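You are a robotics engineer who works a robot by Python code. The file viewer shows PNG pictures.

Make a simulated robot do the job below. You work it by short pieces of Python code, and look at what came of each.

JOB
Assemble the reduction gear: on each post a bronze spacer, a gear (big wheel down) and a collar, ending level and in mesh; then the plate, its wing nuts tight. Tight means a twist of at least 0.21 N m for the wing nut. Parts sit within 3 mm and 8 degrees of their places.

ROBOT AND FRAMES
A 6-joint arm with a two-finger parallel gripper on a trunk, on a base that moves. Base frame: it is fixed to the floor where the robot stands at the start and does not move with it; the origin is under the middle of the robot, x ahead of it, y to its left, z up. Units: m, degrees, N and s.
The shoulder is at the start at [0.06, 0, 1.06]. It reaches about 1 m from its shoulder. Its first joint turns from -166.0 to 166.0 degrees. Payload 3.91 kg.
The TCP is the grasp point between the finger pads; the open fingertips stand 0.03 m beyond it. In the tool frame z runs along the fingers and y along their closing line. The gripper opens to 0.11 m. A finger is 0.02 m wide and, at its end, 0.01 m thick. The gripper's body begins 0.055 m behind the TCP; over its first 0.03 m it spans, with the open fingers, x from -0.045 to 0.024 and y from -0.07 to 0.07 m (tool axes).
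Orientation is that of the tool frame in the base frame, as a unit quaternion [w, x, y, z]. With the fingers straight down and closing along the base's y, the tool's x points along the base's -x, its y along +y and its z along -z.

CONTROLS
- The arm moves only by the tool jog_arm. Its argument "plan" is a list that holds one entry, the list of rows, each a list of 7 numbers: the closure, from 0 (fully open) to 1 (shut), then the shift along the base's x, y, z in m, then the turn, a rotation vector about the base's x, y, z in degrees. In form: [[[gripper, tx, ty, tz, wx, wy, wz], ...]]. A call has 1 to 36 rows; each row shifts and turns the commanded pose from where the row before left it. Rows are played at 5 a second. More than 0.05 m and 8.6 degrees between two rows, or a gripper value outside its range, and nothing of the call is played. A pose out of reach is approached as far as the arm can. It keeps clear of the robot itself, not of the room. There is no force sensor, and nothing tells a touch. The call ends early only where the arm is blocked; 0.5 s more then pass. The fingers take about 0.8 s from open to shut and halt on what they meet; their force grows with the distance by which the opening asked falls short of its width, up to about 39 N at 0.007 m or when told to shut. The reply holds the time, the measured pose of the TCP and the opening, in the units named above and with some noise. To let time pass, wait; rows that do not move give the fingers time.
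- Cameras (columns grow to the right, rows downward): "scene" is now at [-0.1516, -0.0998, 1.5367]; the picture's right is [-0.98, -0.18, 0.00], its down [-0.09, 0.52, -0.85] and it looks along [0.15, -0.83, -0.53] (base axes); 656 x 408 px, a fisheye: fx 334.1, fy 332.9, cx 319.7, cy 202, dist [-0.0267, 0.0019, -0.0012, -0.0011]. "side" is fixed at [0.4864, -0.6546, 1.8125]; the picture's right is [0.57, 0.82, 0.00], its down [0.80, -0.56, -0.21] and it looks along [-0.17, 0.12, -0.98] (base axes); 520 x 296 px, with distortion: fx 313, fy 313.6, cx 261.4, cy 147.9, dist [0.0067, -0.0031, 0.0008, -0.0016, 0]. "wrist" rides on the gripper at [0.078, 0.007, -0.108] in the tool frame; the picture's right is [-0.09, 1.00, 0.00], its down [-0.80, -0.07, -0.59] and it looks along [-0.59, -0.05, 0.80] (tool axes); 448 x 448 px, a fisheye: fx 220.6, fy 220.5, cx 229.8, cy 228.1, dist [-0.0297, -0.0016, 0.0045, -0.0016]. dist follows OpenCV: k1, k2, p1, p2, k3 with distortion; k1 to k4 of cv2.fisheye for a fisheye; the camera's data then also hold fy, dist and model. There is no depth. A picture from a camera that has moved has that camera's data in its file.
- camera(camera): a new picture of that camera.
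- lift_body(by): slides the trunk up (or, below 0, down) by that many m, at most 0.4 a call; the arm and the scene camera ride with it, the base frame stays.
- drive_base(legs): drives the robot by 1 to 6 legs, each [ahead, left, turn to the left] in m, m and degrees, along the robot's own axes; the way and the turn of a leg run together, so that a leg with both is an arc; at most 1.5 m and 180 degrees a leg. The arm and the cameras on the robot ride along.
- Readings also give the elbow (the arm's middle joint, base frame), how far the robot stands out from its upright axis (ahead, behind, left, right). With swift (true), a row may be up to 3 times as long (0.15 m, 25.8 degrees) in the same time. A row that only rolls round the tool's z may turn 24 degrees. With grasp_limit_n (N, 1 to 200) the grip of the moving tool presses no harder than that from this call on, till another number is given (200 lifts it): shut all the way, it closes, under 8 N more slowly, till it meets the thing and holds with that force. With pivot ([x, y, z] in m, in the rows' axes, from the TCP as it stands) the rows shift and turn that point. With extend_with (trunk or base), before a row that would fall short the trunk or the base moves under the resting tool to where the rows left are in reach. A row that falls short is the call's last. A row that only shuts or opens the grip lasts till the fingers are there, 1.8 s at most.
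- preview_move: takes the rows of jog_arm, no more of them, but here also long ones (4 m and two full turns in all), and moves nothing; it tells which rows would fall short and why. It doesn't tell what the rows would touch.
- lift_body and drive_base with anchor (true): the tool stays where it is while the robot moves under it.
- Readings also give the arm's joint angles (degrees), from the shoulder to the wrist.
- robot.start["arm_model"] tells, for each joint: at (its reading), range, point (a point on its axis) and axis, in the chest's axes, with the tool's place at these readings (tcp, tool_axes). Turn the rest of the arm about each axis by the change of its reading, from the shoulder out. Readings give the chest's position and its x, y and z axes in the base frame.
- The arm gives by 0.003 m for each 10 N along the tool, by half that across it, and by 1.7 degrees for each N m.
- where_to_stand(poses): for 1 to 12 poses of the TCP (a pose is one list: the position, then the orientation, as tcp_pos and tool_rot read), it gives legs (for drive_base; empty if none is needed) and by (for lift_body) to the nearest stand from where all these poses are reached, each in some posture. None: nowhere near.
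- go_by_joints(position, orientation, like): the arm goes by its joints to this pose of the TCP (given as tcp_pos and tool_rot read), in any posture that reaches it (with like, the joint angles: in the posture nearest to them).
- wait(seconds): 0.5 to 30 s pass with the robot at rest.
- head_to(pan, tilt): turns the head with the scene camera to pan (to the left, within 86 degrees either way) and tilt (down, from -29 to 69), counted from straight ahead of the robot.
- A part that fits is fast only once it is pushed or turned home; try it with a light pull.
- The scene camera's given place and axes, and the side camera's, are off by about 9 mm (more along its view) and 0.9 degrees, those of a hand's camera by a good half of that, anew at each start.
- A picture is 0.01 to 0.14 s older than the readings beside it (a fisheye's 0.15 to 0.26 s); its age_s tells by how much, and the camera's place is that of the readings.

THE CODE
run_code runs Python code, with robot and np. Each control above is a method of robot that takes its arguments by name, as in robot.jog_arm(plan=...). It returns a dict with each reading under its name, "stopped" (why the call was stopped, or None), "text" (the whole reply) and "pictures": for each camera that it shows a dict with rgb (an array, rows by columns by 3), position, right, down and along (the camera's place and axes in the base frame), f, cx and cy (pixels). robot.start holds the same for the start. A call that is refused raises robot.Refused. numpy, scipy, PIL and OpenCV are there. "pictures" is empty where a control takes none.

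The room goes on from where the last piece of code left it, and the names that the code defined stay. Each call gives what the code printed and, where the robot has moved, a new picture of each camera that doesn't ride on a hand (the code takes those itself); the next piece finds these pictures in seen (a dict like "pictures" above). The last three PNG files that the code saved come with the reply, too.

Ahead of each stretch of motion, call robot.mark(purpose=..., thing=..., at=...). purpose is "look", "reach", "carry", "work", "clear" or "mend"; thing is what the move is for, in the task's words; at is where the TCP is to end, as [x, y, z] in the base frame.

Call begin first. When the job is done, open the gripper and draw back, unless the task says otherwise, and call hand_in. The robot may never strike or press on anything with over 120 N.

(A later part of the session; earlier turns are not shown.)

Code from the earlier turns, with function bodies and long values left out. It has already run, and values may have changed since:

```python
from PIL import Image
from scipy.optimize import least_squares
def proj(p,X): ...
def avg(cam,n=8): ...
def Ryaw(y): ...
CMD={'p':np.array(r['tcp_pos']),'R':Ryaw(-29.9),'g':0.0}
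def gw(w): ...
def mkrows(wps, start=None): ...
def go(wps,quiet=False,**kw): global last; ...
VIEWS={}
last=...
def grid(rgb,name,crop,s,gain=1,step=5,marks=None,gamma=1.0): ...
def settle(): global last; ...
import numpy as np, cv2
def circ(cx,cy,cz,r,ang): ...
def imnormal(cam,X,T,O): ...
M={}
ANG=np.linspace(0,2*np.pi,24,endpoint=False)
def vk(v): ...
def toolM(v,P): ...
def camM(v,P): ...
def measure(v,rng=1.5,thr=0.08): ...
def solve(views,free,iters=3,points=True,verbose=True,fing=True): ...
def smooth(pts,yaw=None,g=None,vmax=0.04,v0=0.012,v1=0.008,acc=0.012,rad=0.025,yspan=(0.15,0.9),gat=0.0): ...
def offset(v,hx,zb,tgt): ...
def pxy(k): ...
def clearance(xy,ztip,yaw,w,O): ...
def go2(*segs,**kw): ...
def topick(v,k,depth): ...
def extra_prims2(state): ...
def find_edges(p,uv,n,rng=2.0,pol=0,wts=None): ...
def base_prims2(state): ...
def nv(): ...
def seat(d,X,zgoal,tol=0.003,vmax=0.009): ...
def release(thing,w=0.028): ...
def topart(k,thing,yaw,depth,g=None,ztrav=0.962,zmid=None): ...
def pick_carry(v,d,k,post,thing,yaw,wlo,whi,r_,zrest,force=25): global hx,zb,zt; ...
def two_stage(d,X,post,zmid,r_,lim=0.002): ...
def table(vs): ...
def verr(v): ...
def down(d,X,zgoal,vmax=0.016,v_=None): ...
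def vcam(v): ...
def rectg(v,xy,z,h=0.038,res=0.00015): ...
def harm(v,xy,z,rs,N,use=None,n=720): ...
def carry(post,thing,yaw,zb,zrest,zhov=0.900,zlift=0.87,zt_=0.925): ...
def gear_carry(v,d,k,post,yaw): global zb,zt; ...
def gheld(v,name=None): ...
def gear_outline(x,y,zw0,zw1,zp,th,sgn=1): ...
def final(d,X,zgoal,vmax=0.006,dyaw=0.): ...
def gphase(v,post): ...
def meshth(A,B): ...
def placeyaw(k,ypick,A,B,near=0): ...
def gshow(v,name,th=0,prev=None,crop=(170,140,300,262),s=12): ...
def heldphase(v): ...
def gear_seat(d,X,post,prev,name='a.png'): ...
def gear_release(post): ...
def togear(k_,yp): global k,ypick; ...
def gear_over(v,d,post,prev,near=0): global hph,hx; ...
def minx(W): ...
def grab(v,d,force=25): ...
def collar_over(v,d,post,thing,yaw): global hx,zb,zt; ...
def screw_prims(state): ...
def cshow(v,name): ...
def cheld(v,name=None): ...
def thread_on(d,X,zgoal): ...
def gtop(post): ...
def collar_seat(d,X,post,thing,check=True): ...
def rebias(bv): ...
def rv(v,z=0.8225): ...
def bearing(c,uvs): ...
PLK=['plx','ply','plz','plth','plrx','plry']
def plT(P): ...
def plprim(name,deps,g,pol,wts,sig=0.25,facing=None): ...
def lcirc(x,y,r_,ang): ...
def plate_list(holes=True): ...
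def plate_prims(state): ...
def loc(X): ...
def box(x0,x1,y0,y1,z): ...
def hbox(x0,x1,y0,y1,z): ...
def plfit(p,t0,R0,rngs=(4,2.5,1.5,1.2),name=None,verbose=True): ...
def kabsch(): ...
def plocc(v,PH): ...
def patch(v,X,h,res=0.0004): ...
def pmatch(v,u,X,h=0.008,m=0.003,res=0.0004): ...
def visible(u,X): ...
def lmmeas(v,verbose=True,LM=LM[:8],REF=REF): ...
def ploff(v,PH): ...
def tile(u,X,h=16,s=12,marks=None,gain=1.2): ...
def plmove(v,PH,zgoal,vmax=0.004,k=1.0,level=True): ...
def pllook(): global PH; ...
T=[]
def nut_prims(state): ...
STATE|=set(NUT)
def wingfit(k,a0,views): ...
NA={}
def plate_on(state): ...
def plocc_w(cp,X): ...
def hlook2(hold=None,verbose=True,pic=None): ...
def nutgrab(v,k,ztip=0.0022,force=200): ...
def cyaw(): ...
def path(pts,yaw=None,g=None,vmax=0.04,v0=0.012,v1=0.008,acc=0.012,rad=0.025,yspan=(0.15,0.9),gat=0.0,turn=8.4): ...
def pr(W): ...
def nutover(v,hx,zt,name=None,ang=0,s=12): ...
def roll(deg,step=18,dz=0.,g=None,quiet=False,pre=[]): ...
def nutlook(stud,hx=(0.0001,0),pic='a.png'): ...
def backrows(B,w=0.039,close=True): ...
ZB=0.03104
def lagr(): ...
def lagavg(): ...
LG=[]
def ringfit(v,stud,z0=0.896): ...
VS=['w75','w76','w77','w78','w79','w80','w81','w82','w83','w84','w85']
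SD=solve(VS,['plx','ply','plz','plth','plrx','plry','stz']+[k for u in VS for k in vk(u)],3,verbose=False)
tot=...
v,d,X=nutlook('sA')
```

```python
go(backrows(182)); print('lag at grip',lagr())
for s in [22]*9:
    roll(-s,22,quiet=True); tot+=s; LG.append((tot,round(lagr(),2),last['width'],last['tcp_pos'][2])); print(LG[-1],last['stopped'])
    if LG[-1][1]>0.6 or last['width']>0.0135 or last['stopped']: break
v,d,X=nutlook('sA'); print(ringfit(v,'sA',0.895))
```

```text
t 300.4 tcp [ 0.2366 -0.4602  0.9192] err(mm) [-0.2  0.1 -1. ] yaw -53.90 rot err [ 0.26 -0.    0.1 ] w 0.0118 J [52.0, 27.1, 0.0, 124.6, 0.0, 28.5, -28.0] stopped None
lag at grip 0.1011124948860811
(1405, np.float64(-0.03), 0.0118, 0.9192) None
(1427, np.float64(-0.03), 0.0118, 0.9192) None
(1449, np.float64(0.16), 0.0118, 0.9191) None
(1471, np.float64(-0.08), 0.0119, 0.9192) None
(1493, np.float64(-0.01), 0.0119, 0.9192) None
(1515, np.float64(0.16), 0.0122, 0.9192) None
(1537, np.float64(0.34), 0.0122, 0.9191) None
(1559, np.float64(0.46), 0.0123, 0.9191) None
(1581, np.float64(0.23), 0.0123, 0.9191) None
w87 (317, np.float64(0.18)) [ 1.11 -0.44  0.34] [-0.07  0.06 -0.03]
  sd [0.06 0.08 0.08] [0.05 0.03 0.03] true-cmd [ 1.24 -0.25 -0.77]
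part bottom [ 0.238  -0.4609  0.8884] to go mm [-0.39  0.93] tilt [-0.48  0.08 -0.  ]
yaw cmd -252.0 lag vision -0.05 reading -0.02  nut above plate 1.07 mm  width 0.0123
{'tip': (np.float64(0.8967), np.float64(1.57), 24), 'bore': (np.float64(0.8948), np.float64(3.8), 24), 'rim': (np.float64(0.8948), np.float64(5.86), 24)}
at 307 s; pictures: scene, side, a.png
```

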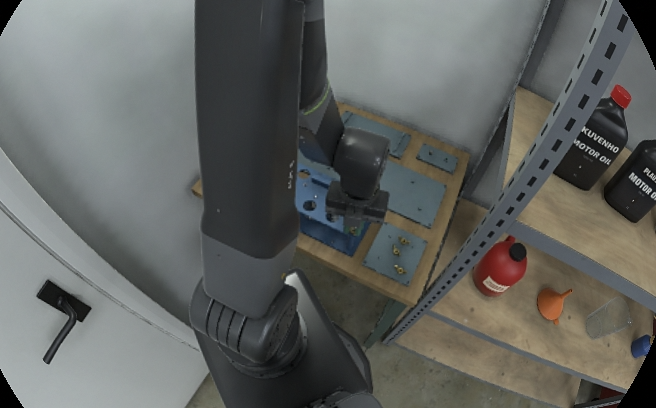

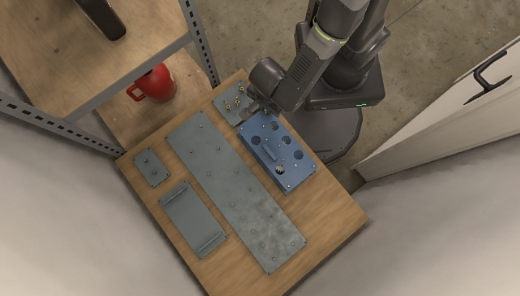

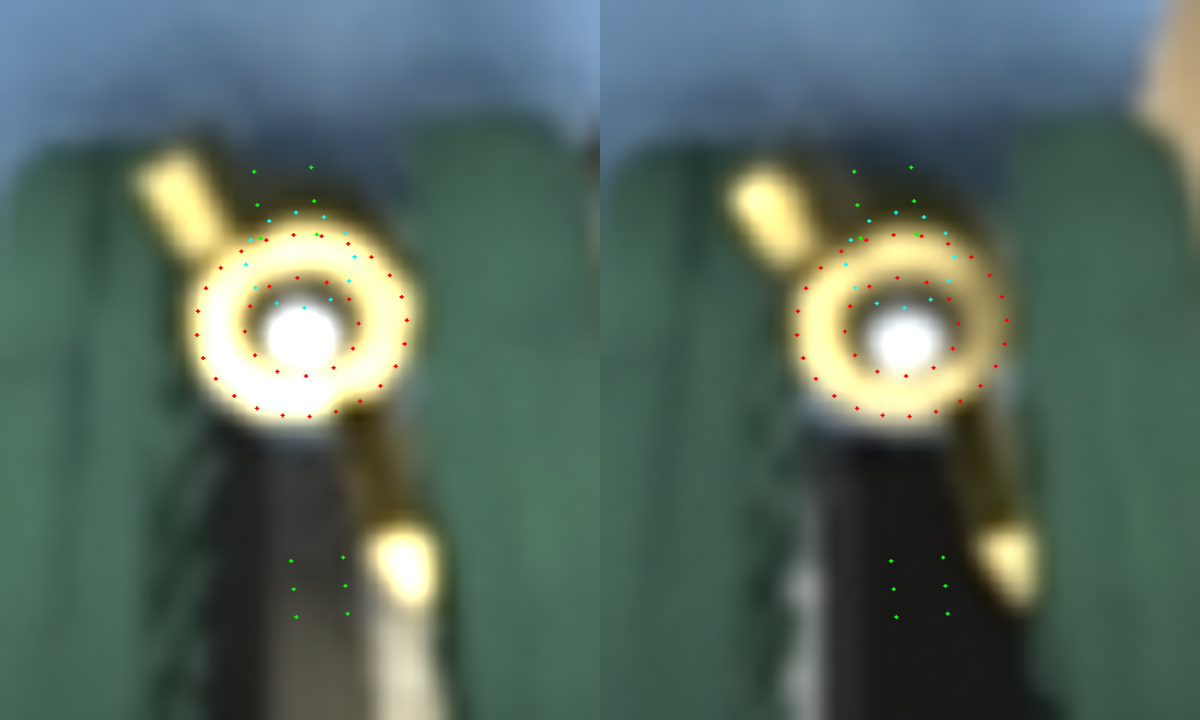

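```python
go(backrows(184)); print('lag at grip',lagr()); L0=lagr()
for s in [12]*10:
    roll(-s,22,quiet=True); tot+=s; LG.append((tot,round(lagr(),2),last['width'],last['tcp_pos'][2],last['joint angles'][6],last['joint angles'][0])); print(LG[-1],last['stopped'])
    if LG[-1][1]>0.9 or last['width']>0.0135 or last['stopped']: break
v,d,X=nutlook('sA'); print(ringfit(v,'sA',0.895))
```

```text
t 311.4 tcp [ 0.2365 -0.4588  0.9191] err(mm) [-0.3  1.5 -1.1] yaw -68.24 rot err [ 0.41 -0.   -0.24] w 0.0118 J [52.2, 27.1, 0.0, 124.5, 0.3, 28.7, -14.1] stopped None
lag at grip -0.23760488273649116
(1593, np.float64(0.55), 0.013, 0.9191, -2.7, 52.1) None
(1605, np.float64(0.7), 0.0128, 0.9191, 8.8, 52.1) None
(1617, np.float64(0.77), 0.0129, 0.919, 20.8, 52.2) None
(1629, np.float64(0.84), 0.0132, 0.919, 32.7, 52.2) None
(1641, np.float64(0.46), 0.0133, 0.9196, 45.3, 52.0) None
(1653, np.float64(1.22), 0.0149, 0.9196, 57.0, 51.9) None
w88 (191, np.float64(0.17)) [ 1.64  0.98 -0.03] [-0.02 -0.12  0.1 ]
  sd [0.09 0.09 0.14] [0.03 0.07 0.04] true-cmd [ 1.67  1.58 -0.64]
part bottom [ 0.2386 -0.4586  0.8885] to go mm [-0.94 -1.37] tilt [ 0.09 -0.07  0.  ]
yaw cmd -140.0 lag vision 1.21 reading 1.11  nut above plate 1.20 mm  width 0.0149
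{'tip': (np.float64(0.8945), np.float64(3.06), 24), 'bore': (np.float64(0.8945), np.float64(2.61), 24), 'rim': (np.float64(0.8944), np.float64(6.83), 19)}
at 316 s; pictures: scene, side, a.png
```

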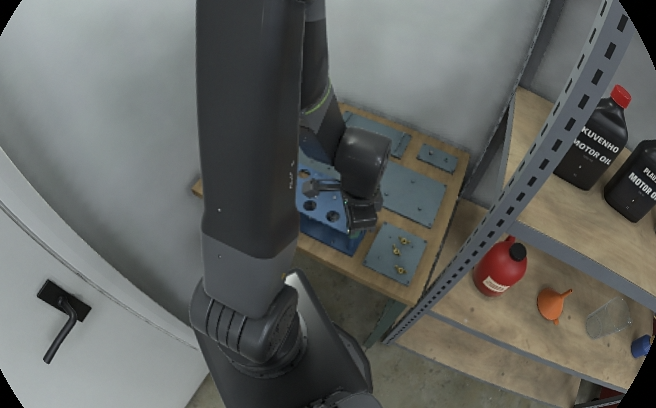

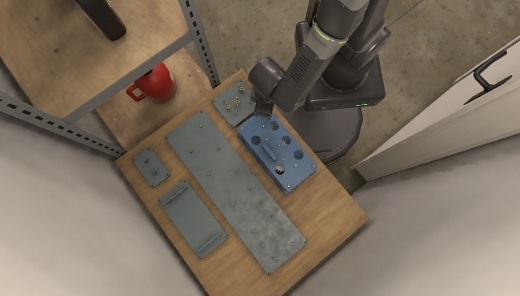

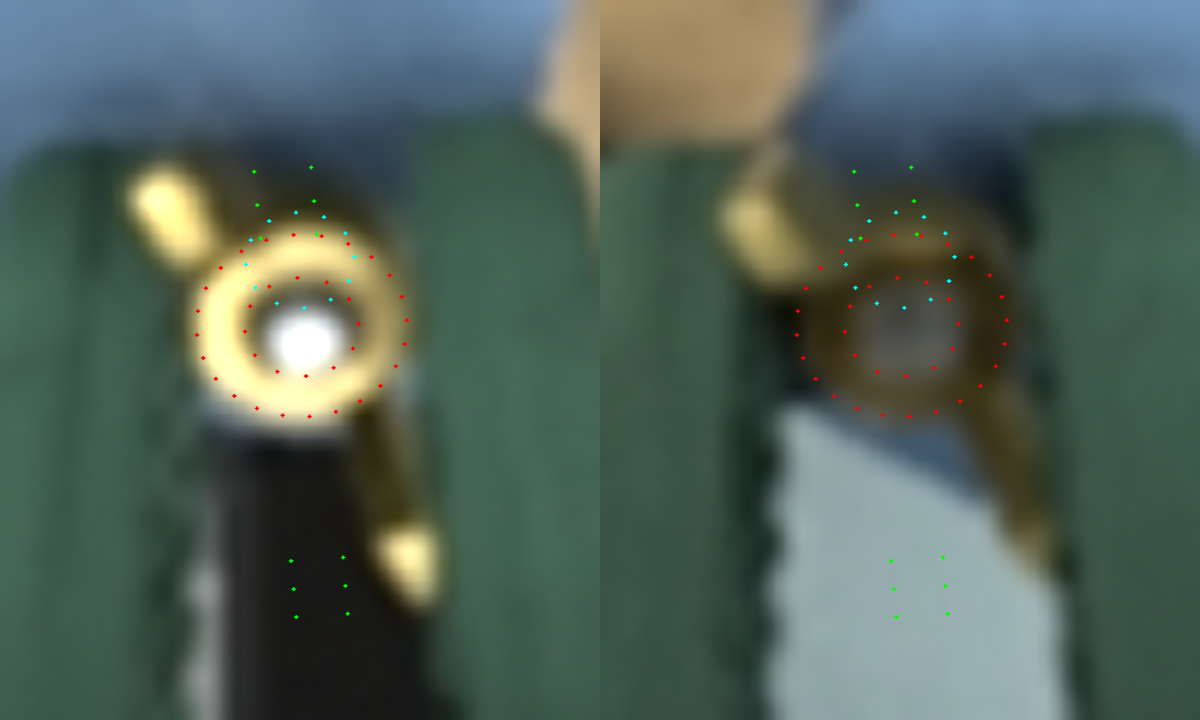

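```python
STATE.add('NsA')
def leave(w=0.025):
    p=CMD['p']; robot.mark(purpose='clear',thing='wing nut',at=[float(p[0]),float(p[1]),0.95]); go([(None,None,gw(w))],quiet=True)
leave()
k='n3'; q=pxy(k); robot.mark(purpose='reach',thing='wing nut',at=[float(q[0]),float(q[1]),0.839]); p=CMD['p']
W=path([[p[0],p[1],0.958],[q[0]+0.005,q[1],0.955],[q[0],q[1]-0.001,0.90],[q[0],q[1]-0.001,0.866]],yaw=NA[k],v0=0.008,v1=0.005,acc=0.006,rad=0.03,yspan=(0.14,1.0)); pr(W); print(minx(W))
go(W); settle(); v=hlook2(pic='a.png')
```

```text
[[   0.237   -0.46     0.924 -140.   ]
 [   0.237   -0.46     0.931 -140.   ]
 [   0.237   -0.46     0.942 -134.   ]
 [   0.232   -0.463    0.953 -126.   ]
 [   0.218   -0.47     0.957 -118.   ]
 [   0.2     -0.478    0.957 -110.   ]
 [   0.182   -0.487    0.956 -102.   ]
 [   0.163   -0.496    0.955  -94.   ]
 [   0.147   -0.504    0.946  -86.   ]
 [   0.141   -0.507    0.927  -78.   ]
 [   0.139   -0.507    0.909  -70.   ]
 [   0.138   -0.507    0.895  -62.   ]
 [   0.138   -0.507    0.883  -54.   ]
 [   0.138   -0.507    0.874  -46.   ]
 [   0.138   -0.507    0.869  -38.   ]
 [   0.138   -0.507    0.866  -30.   ]]
[0.147, 0.147, 0.144, 0.137, 0.123, 0.108, 0.093, 0.08, 0.065, 0.056, 0.054, 0.054, 0.056, 0.047, 0.039, 0.033]
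t 320.4 tcp [ 0.1356 -0.5058  0.8655] err(mm) [-2.5  1.7 -0.5] yaw -30.02 rot err [-0.11  0.03  0.05] w 0.025 J [70.3, 40.6, 0.0, 114.7, -0.1, 24.7, -70.0] stopped None
w89 (110, np.float64(0.25)) [-0.44  1.45 -0.43] [ 0.01  0.03 -0.09]
  sd [0.14 0.1  0.22] [0.08 0.11 0.06] true-cmd [-1.71  1.7  -1.23]
at 321 s; pictures: scene, side, a.png
```

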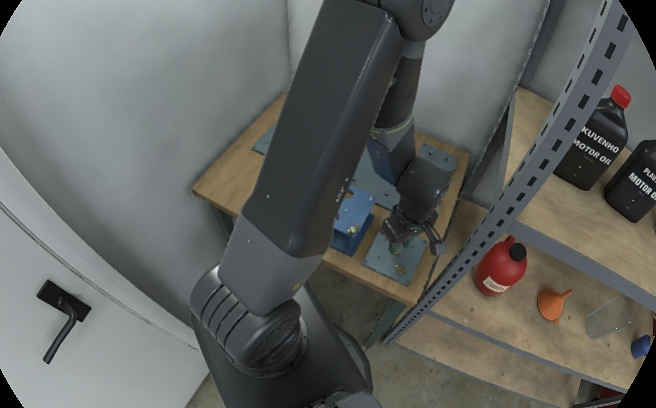

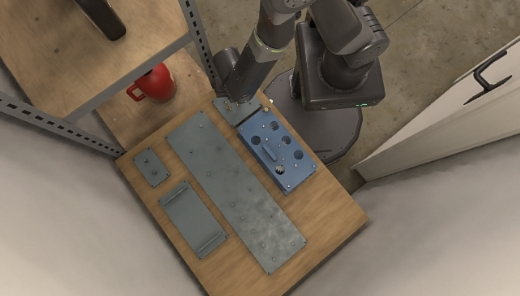

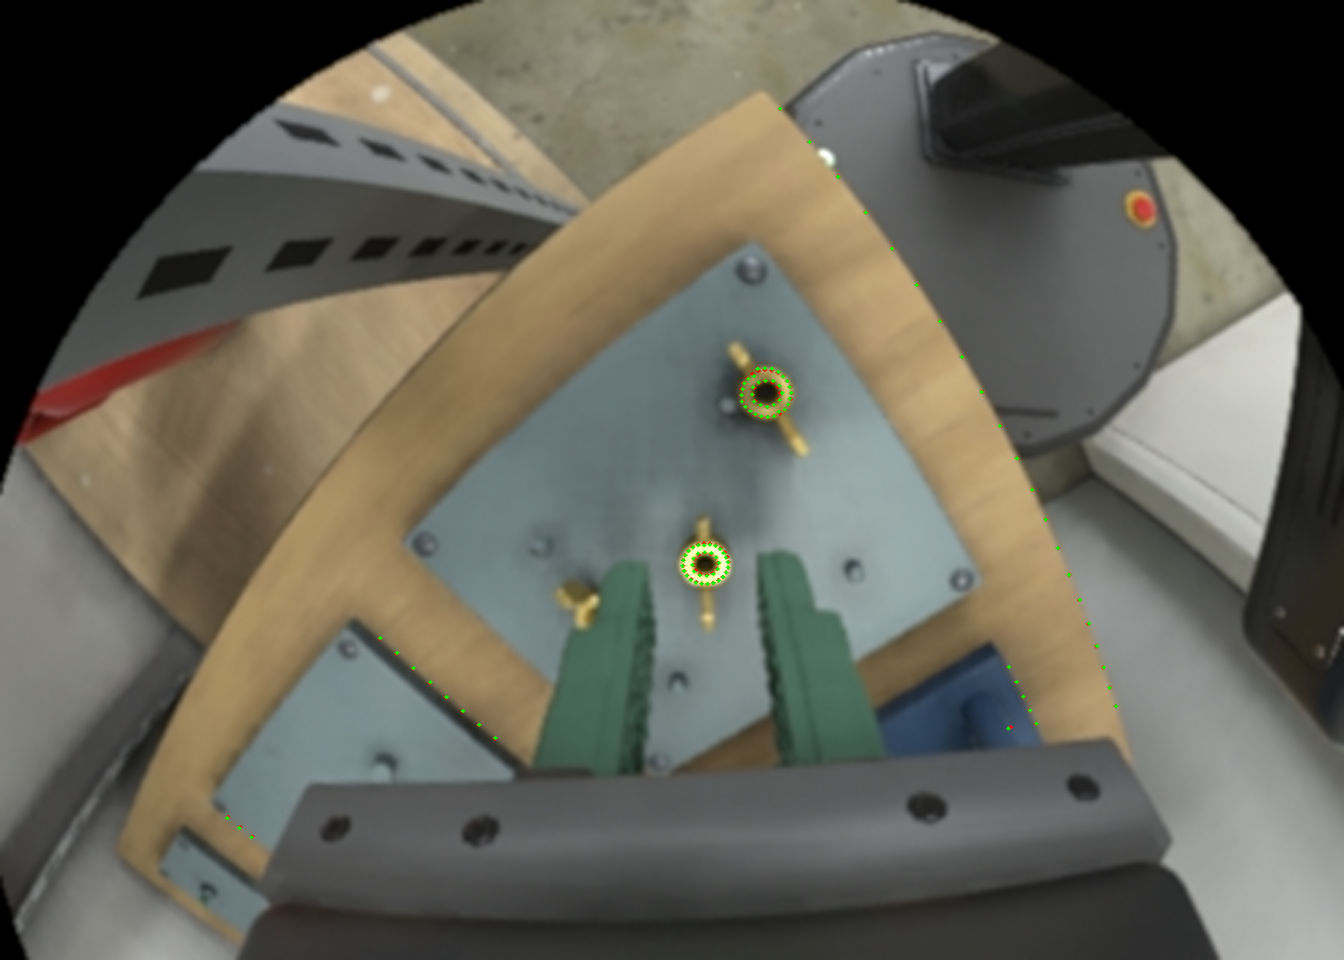

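```python
def nutgrab(v,k,ztip=0.0022,force=200,w=None):
    pt,Rt=toolM(v,M); tip=pt+Rt@[0,0,0.027]; d=np.r_[pxy(k)-tip[:2],M['trz']+ztip+0.03-pt[2]]; p=CMD['p']
    e=(verr(v)-[0,0.001,0])*(1-np.exp(-np.linalg.norm(d)/0.07))*[0.5,0.5,1]; print('d',np.round(d*1e3,2),'e',np.round(e*1e3,2))
    W=smooth([p+[d[0],d[1],d[2]*0.3],p+d+e],vmax=0.012,v0=0.004,v1=0.004,acc=0.004,g=None if w is None else gw(w))
    go(W+[(None,None,None),(None,None,1.0)],grasp_limit_n=force); settle(); STATE.discard(k)
    v=hlook2(hold=(0.016,0.014,0.033)); pt,Rt=toolM(v,M); h=Rt.T@(np.r_[pxy(k),M['nz']]-pt); print('nut top in hand',np.round(h*1e3,2))
    nutover(v,(h[0],0),h[2],'a.png',s=14); return v,h
v,h=nutgrab(v,'n3',w=0.021)
```

```text
d [  1.73  -0.71 -25.66] e [-0.26  0.11 -0.38]
t 322.8 tcp [ 0.1383 -0.5074  0.8393] err(mm) [-1.2  0.7 -0.7] yaw -30.02 rot err [ 0.11 -0.03  0.05] w 0.0111 J [69.9, 45.0, 0.0, 114.5, 0.1, 20.6, -69.7] stopped None
w90 (73, np.float64(0.32)) [ 0.98  0.94 -0.11] [ 0.07  0.02 -0.14]
  sd [0.12 0.09 0.21] [0.07 0.11 0.07] true-cmd [-0.25  1.6  -0.77]
nut top in hand [ 1.01 -0.68 24.02]
at 323 s; pictures: scene, side, a.png
```

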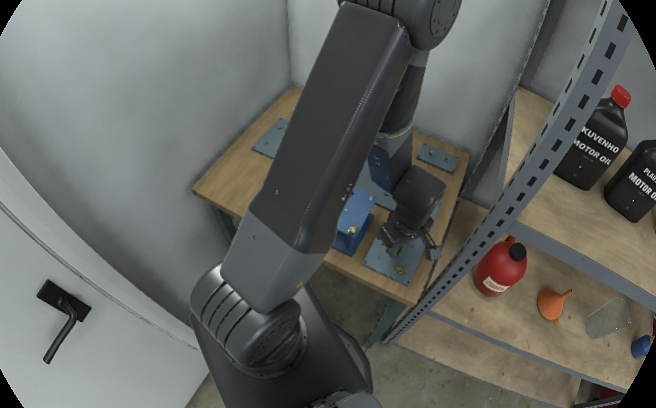

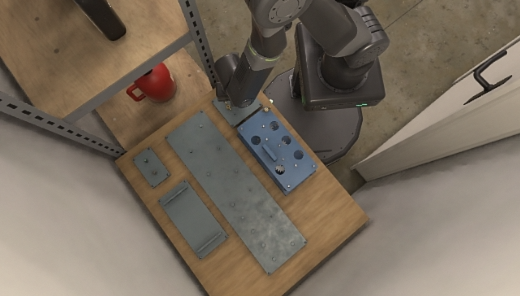

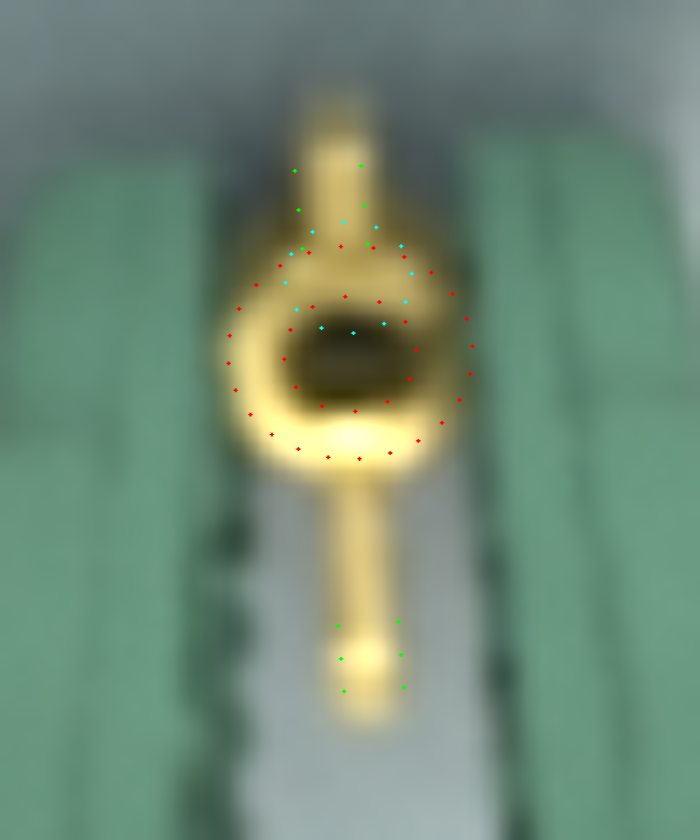

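```python
def nutcarry(stud,yaw,yspan=(0.3,0.98),turn=8.4,**kw):
    q=pxy(stud); p=CMD['p']; robot.mark(purpose='carry',thing='wing nut',at=[float(q[0]),float(q[1]),0.891+ZB])
    W=path([[p[0],p[1],0.90],[p[0]+0.03,p[1],0.958],[q[0],q[1]-0.001,0.96],[q[0],q[1]-0.001,0.903+ZB]],yaw=yaw,v0=0.006,v1=0.004,acc=0.005,yspan=yspan,rad=0.03,turn=turn); pr(W); print(minx(W))
    print(robot.preview_move(plan=[mkrows(W)[0]])['text'][:200]); return W
ZB=0.0322; W=nutcarry('sC',116,(0.28,1.0))
```

```text
[[  0.14   -0.508   0.844 -30.   ]
 [  0.14   -0.508   0.85  -30.   ]
 [  0.14   -0.508   0.86  -30.   ]
 [  0.14   -0.508   0.873 -30.   ]
 [  0.14   -0.508   0.888 -30.   ]
 [  0.145  -0.508   0.907 -30.   ]
 [  0.153  -0.508   0.927 -30.   ]
 [  0.167  -0.509   0.947 -22.   ]
 [  0.189  -0.51    0.957 -14.   ]
 [  0.213  -0.513   0.958  -6.   ]
 [  0.237  -0.516   0.958   2.   ]
 [  0.261  -0.519   0.959  11.   ]
 [  0.285  -0.522   0.959  19.   ]
 [  0.309  -0.525   0.959  27.   ]
 [  0.333  -0.528   0.959  35.   ]
 [  0.357  -0.531   0.959  43.   ]
 [  0.381  -0.534   0.959  51.   ]
 [  0.405  -0.537   0.96   59.   ]
 [  0.425  -0.539   0.96   67.   ]
 [  0.443  -0.541   0.96   75.   ]
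 [  0.457  -0.543   0.958  84.   ]
 [  0.466  -0.544   0.952  92.   ]
 [  0.466  -0.544   0.943 100.   ]
 [  0.466  -0.544   0.938 108.   ]
 [  0.466  -0.544   0.935 116.   ]]
[0.034, 0.034, 0.034, 0.034, 0.035, 0.04, 0.048, 0.058, 0.077, 0.101, 0.125, 0.146, 0.17, 0.195, 0.223, 0.253, 0.285, 0.319, 0.34, 0.358, 0.374, 0.385, 0.379, 0.375, 0.373]
every row is in reach
at 323 s; pictures: scene, side
```

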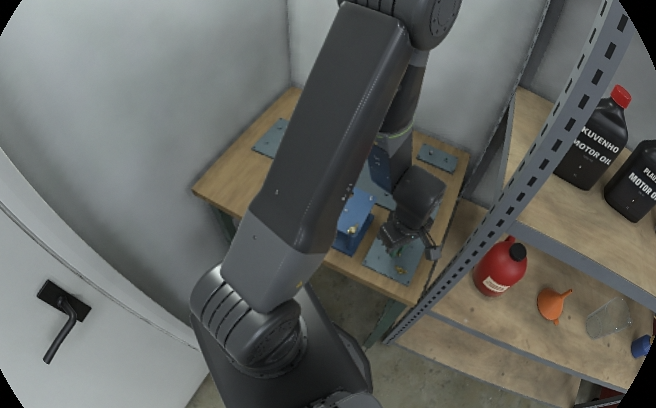

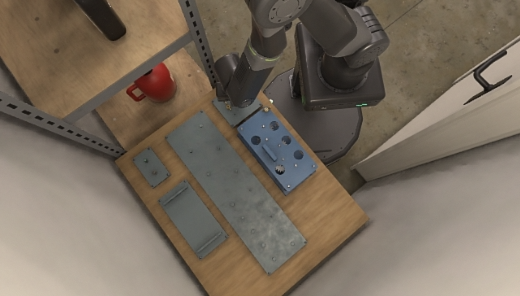

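```python
go(W); settle(); v=hlook2(hold=(0.016,0.014,0.033),pic='b.png')
HX=(0.0006,0); d,X=offset(v,HX,ZB,pxy('sC'))
Image.fromarray(np.hstack([nutover(u,HX,ZB-0.0082,s=12) for u in('w90',v)])).save('a.png')
```

```text
t 329.4 tcp [ 0.4674 -0.5431  0.9357] err(mm) [1.  1.2 0.5] yaw 115.83 rot err [ 0.1  -0.06 -0.17] w 0.0111 J [22.0, 35.3, 0.0, 102.1, -0.1, 42.6, -167.7] stopped None
w91 (147, np.float64(0.2)) [-0.2  -0.67  0.01] [-0.1   0.02 -0.01]
  sd [0.22 0.17 0.16] [0.07 0.06 0.03] true-cmd [0.77 0.57 0.51]
part bottom [ 0.4675 -0.5443  0.9035] to go mm [-1.05  0.97] tilt [-0.01 -0.05  0.  ]
at 330 s; pictures: scene, side, b.png, a.png
```

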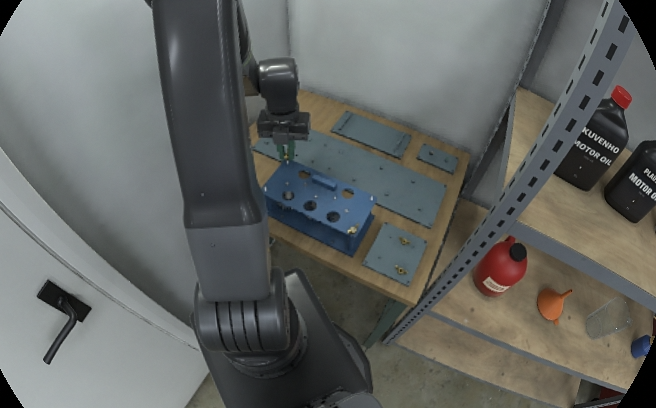

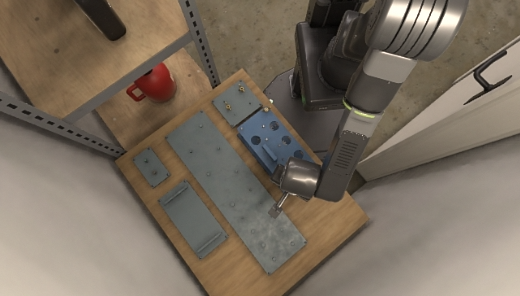

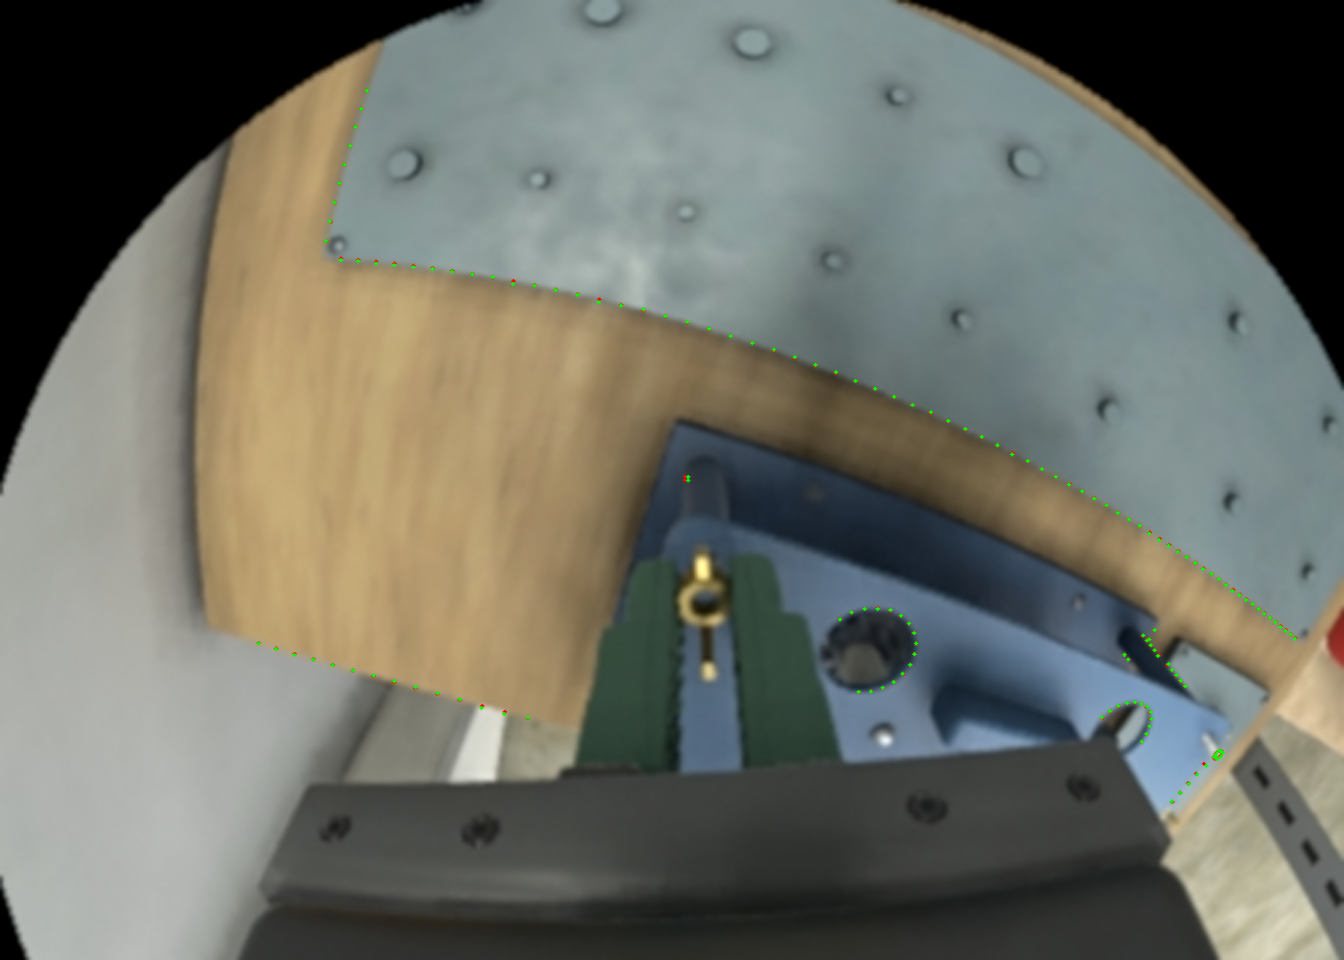

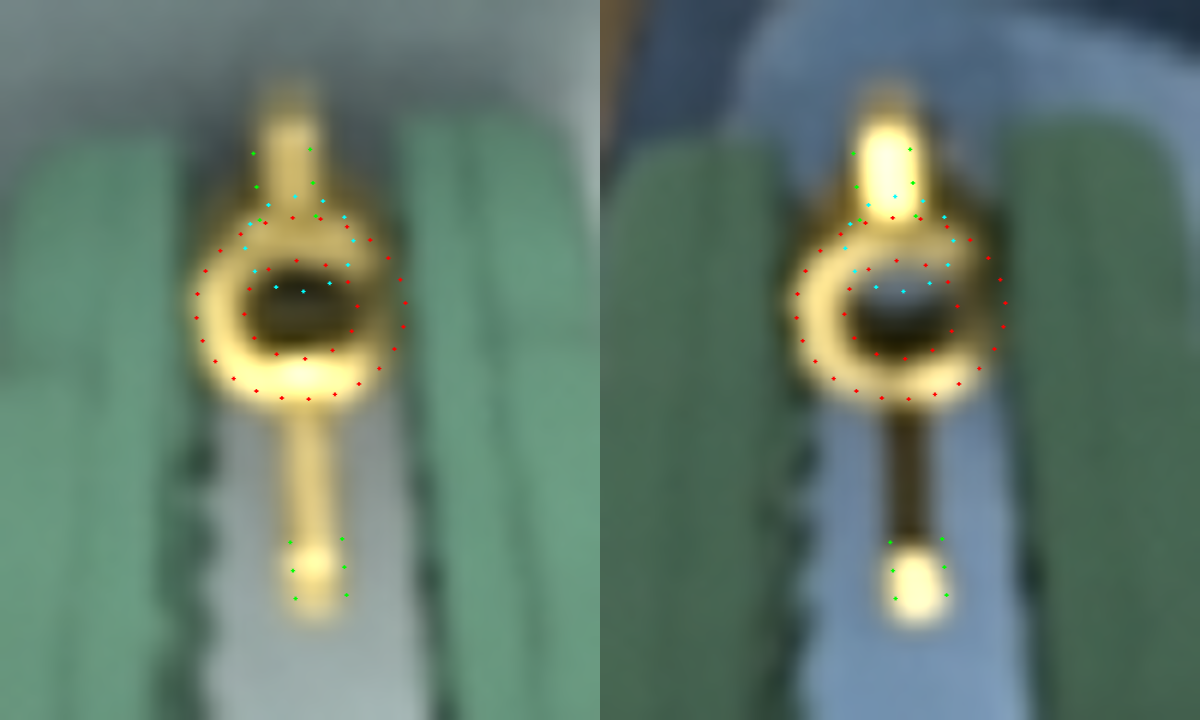

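```python
def nutdown(v,stud,HX):
    d,X=offset(v,HX,ZB,pxy(stud)); p=CMD['p']+[d[0],d[1],0]; dz=0.8938-X[2]
    go([(p+[0,0,-0.002],None,None),(p+[0,0,-0.005],None,None),(p+[0,0,dz],None,None,0.0025)]); settle()
    u=v; v=hlook2(hold=(0.016,0.014,0.033)); d,X=offset(v,HX,ZB,pxy(stud))
    if X[2]<0.8956 and np.linalg.norm(d)<0.0013:
        robot.mark(purpose='work',thing='wing nut',at=[*map(float,pxy(stud)),0.887+ZB])
        go([(CMD['p']+[d[0]*0.7,d[1]*0.7,0.8883-X[2]],None,None,0.002)]); settle()
        u=v; v=hlook2(hold=(0.016,0.014,0.033)); d,X=offset(v,HX,ZB,pxy(stud)); print(ringfit(v,stud,0.898))
    else: print('NOT ENTERED')
    Image.fromarray(np.hstack([nutover(w,HX,ZB-0.0082,s=12) for w in(u,v)])).save('a.png'); return v
HX=(0.0003,0); v=nutdown(v,'sC',HX)
```

```text
part bottom [ 0.4674 -0.544   0.9035] to go mm [-0.92  0.7 ] tilt [-0.01 -0.05  0.  ]
t 331.1 tcp [ 0.4655 -0.5425  0.9268] err(mm) [-0.   1.1  1.3] yaw 115.83 rot err [ 0.1  -0.06 -0.17] w 0.0111 J [22.2, 36.3, 0.0, 102.5, 0.0, 41.1, -167.9] stopped None
w92 (137, np.float64(0.21)) [ 0.89 -0.35  0.71] [-0.02  0.04 -0.17]
  sd [0.22 0.16 0.17] [0.07 0.06 0.03] true-cmd [ 0.08  0.69 -0.08]
part bottom [ 0.4658 -0.5433  0.8932] to go mm [ 0.67 -0.07] tilt [-0.08 -0.06  0.  ]
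t 332.4 tcp [ 0.4665 -0.5421  0.9219] err(mm) [0.5 1.6 1.3] yaw 115.73 rot err [ 0.06  0.1  -0.27] w 0.0111 J [22.1, 36.9, 0.0, 102.7, -0.1, 40.5, -167.7] stopped None
w93 (142, np.float64(0.21)) [-0.78 -0.37  0.49] [-0.07 -0.05  0.07]
  sd [0.21 0.15 0.16] [0.07 0.06 0.03] true-cmd [-0.26  1.23  1.81]
part bottom [ 0.4658 -0.5427  0.8902] to go mm [ 0.61 -0.6 ] tilt [-0.    0.05  0.  ]
{'tip': (np.float64(0.8981), np.float64(1.62), 24), 'bore': (np.float64(0.8994), np.float64(3.73), 20), 'rim': (np.float64(0.8995), np.float64(5.8), 22)}
at 333 s; pictures: scene, side, a.png
```

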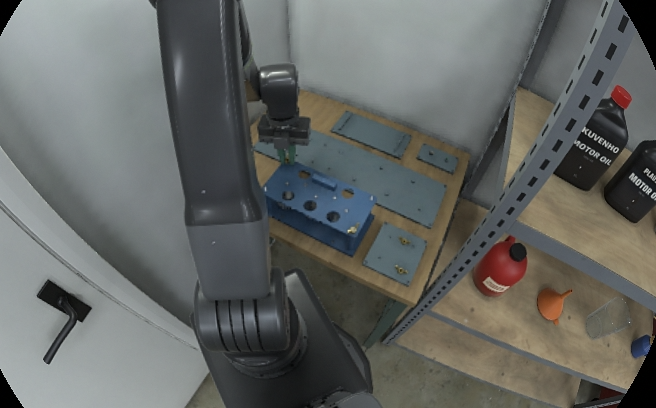

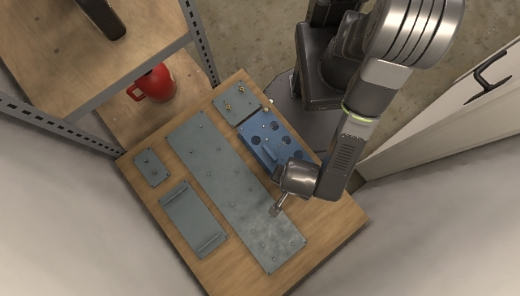

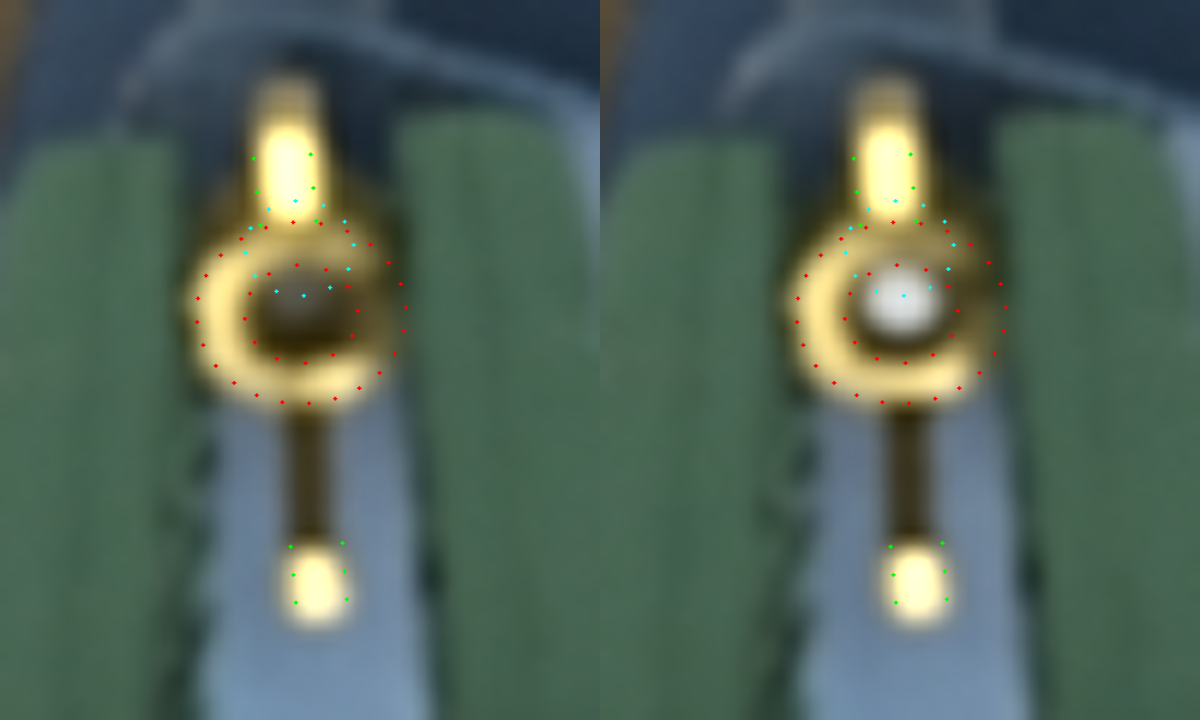

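```python
roll(-338,22.6); tot=338; v,d,X=nutlook('sC',HX); print(ringfit(v,'sC',0.897))
```

```text
t 336.4 tcp [ 0.4645 -0.5416  0.9215] err(mm) [-1.5  2.1  0.9] yaw 138.27 rot err [-0.02  0.26  0.27] w 0.0111 J [22.0, 37.0, 0.0, 102.8, -0.4, 40.3, 170.1] stopped None
w94 (130, np.float64(0.21)) [ 1.08 -1.15 -0.24] [ 0.05 -0.07 -0.03]
  sd [0.21 0.16 0.21] [0.06 0.07 0.04] true-cmd [-0.4   0.94  0.68]
part bottom [ 0.4657 -0.543   0.8891] to go mm [ 0.69 -0.33] tilt [-0.12  0.11  0.  ]
yaw cmd -222.0 lag vision 0.24 reading 0.27  nut above plate 1.73 mm  width 0.0111
{'tip': (np.float64(0.8979), np.float64(1.57), 24), 'bore': (np.float64(0.8986), np.float64(3.78), 24), 'rim': (np.float64(0.8988), np.float64(5.81), 24)}
at 337 s; pictures: scene, side, a.png
```

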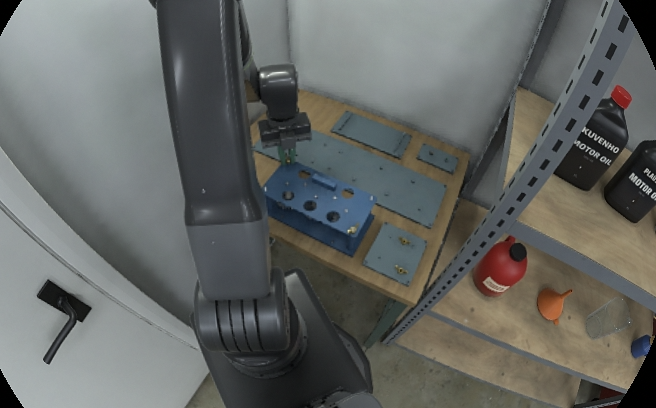

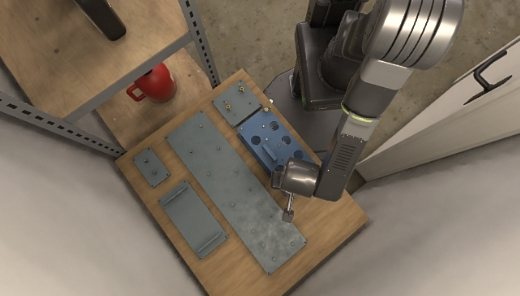

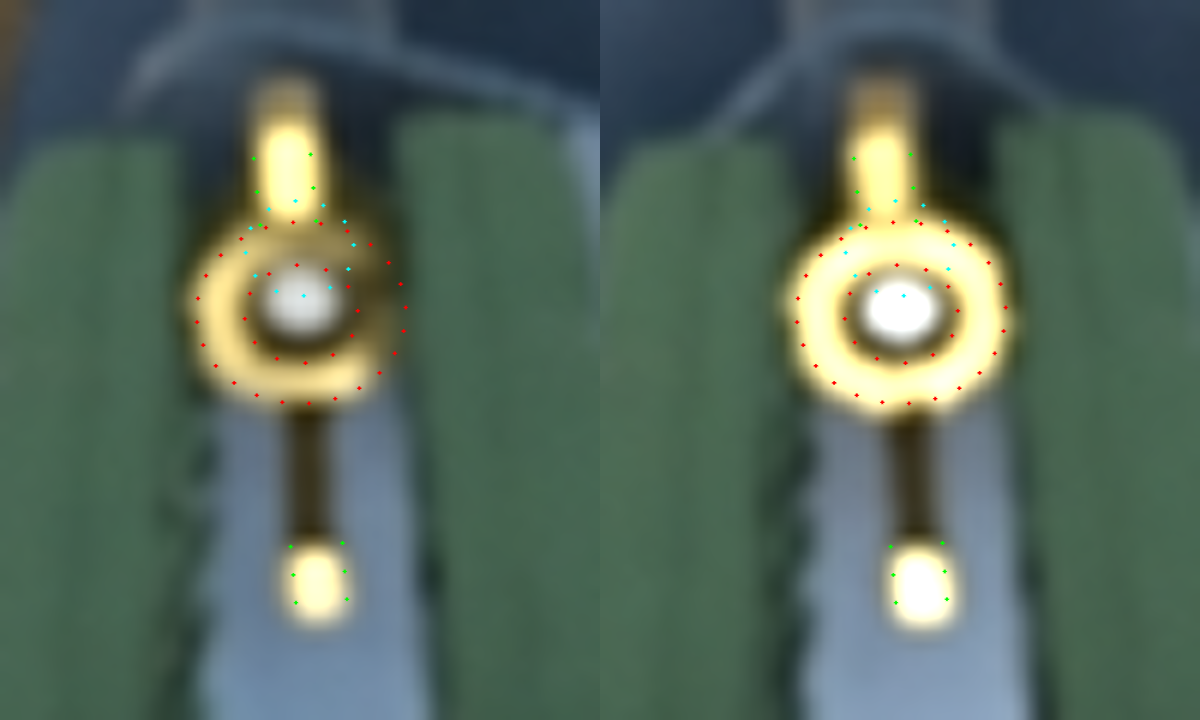

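```python
def stroke(B,F,step=22.6):
    global tot
    y1=cyaw()+B; n=int(np.ceil(F/step))
    go(backrows(B)+[(None,Ryaw(y1-F*(i+1)/n),None,0.05,24) for i in range(n)],quiet=True,grasp_limit_n=20); tot+=F
    print('t',last['time'],'total',tot,'lag %.2f'%lagr(),'w',last['width'],'z',last['tcp_pos'][2],'J7',last['joint angles'][6],last['stopped'])
    return last['stopped'] is None and last['width']<0.0126 and lagr()<0.55
def rundown(stud,HX,Bs=(338,202,338,202)):
    for i,B in enumerate(Bs):
        ok=stroke(B,B)
        p=avg('wrist',2); T.append(grid(p['rgb'],None,(205,175,265,235),6,1.5))
        if not ok: break
    Image.fromarray(np.hstack(T)).save('b.png')
    v,d,X=nutlook(stud,HX); print(ringfit(v,stud,0.895)); return v
T=[]; ZB=0.0325; v=rundown('sC',HX)
```

```text
t 346.4 total 676 lag -0.09 w 0.0123 z 0.9193 J7 169.8 None
t 353.1 total 878 lag -0.09 w 0.0118 z 0.9195 J7 169.8 None
t 362.5 total 1216 lag -0.09 w 0.0119 z 0.9191 J7 170.1 None
t 369.3 total 1418 lag -0.20 w 0.012 z 0.9206 J7 170.1 None
w95 (130, np.float64(0.19)) [ 0.81 -1.14  0.28] [-0.01 -0.06  0.01]
  sd [0.21 0.16 0.21] [0.06 0.07 0.03] true-cmd [0.03 0.26 0.29]
part bottom [ 0.4664 -0.5436  0.8884] to go mm [0.08 0.27] tilt [ 0.05 -0.21  0.  ]
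yaw cmd -222.0 lag vision -0.29 reading -0.31  nut above plate 1.05 mm  width 0.0120
{'tip': (np.float64(0.8974), np.float64(1.6), 24), 'bore': (np.float64(0.8959), np.float64(3.82), 24), 'rim': (np.float64(0.8958), np.float64(5.85), 24)}
at 370 s; pictures: scene, side, b.png, a.png
```

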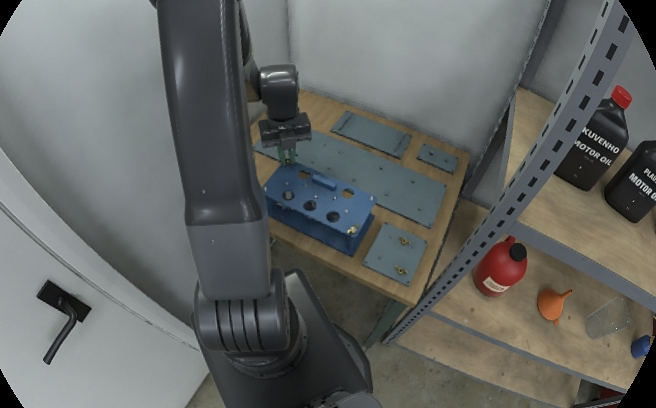

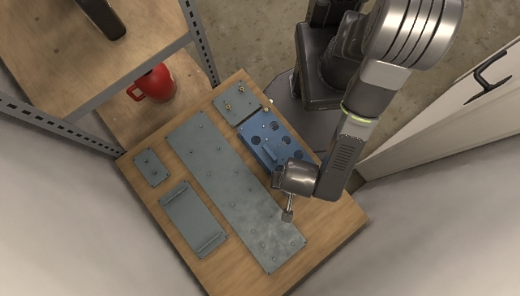

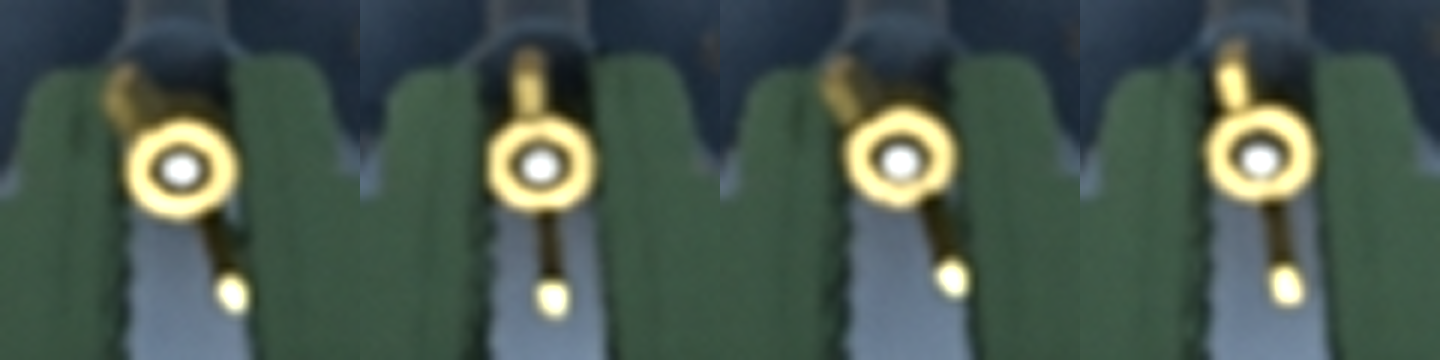

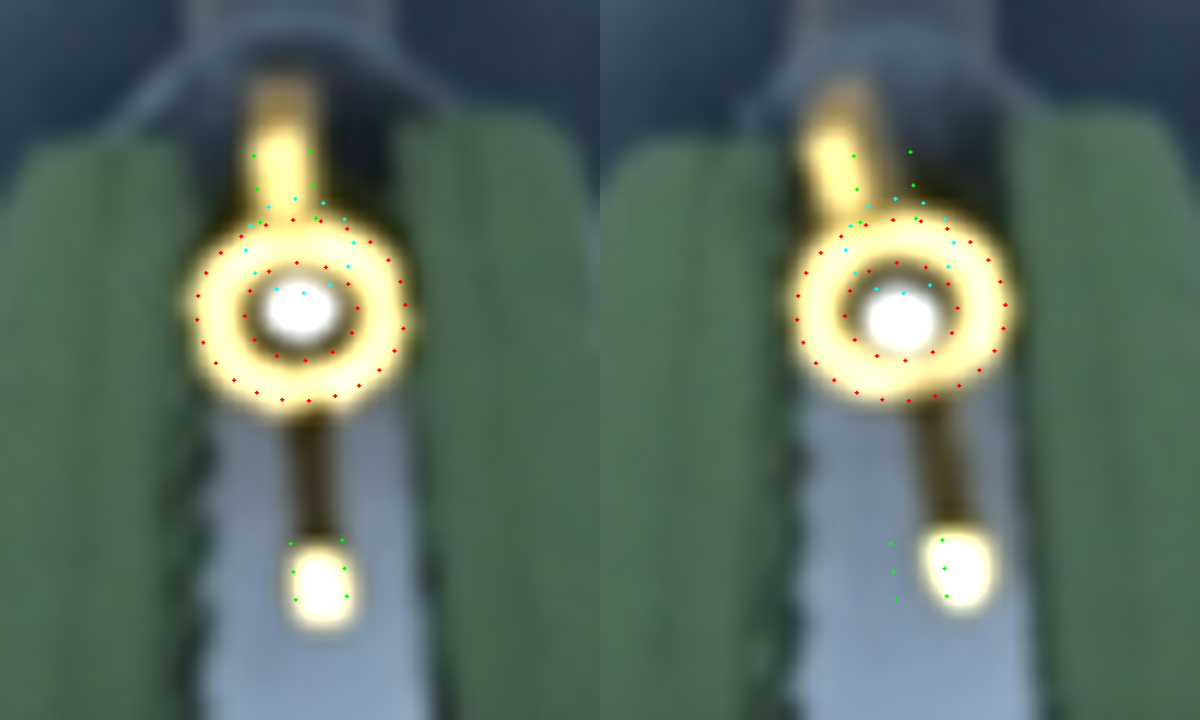

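```python
def tighten(B,F0,stud,HX,step=15):
    global tot
    stroke(B,F0); H=[]
    while last['joint angles'][6]+step<171 and last['stopped'] is None:
        roll(-step,22,quiet=True); tot+=step; H.append((lagr(),last['width'])); print(tot,'lag %.2f'%H[-1][0],H[-1][1],last['tcp_pos'][2],last['joint angles'][6])
        if H[-1][1]>=0.0138 or (H[-1][0]>=0.8 and H[-1][1]>=0.0127): break
    v,d,X=nutlook(stud,HX); return v
v=tighten(340,110,'sC',HX)
```

```text
t 377.4 total 1528 lag 0.49 w 0.0121 z 0.9209 J7 -60.6 None
1543 lag 0.58 0.0122 0.9208 -45.6
1558 lag 0.55 0.0122 0.9208 -30.8
1573 lag 0.53 0.0124 0.9208 -15.7
1588 lag 0.92 0.0124 0.9208 -0.8
1603 lag 1.08 0.0125 0.9208 14.2
1618 lag 1.66 0.0188 0.9217 28.2
w96 (239, np.float64(0.18)) [ 0.22 -0.91 -0.45] [ 0.2  -0.11  0.03]
  sd [0.06 0.07 0.11] [0.04 0.04 0.03] true-cmd [-0.86  1.88  0.67]
part bottom [ 0.465  -0.5414  0.8888] to go mm [ 1.39 -1.93] tilt [0.19 0.05 0.  ]
yaw cmd -82.0 lag vision 1.69 reading 1.66  nut above plate 1.43 mm  width 0.0192
at 382 s; pictures: scene, side, a.png
```

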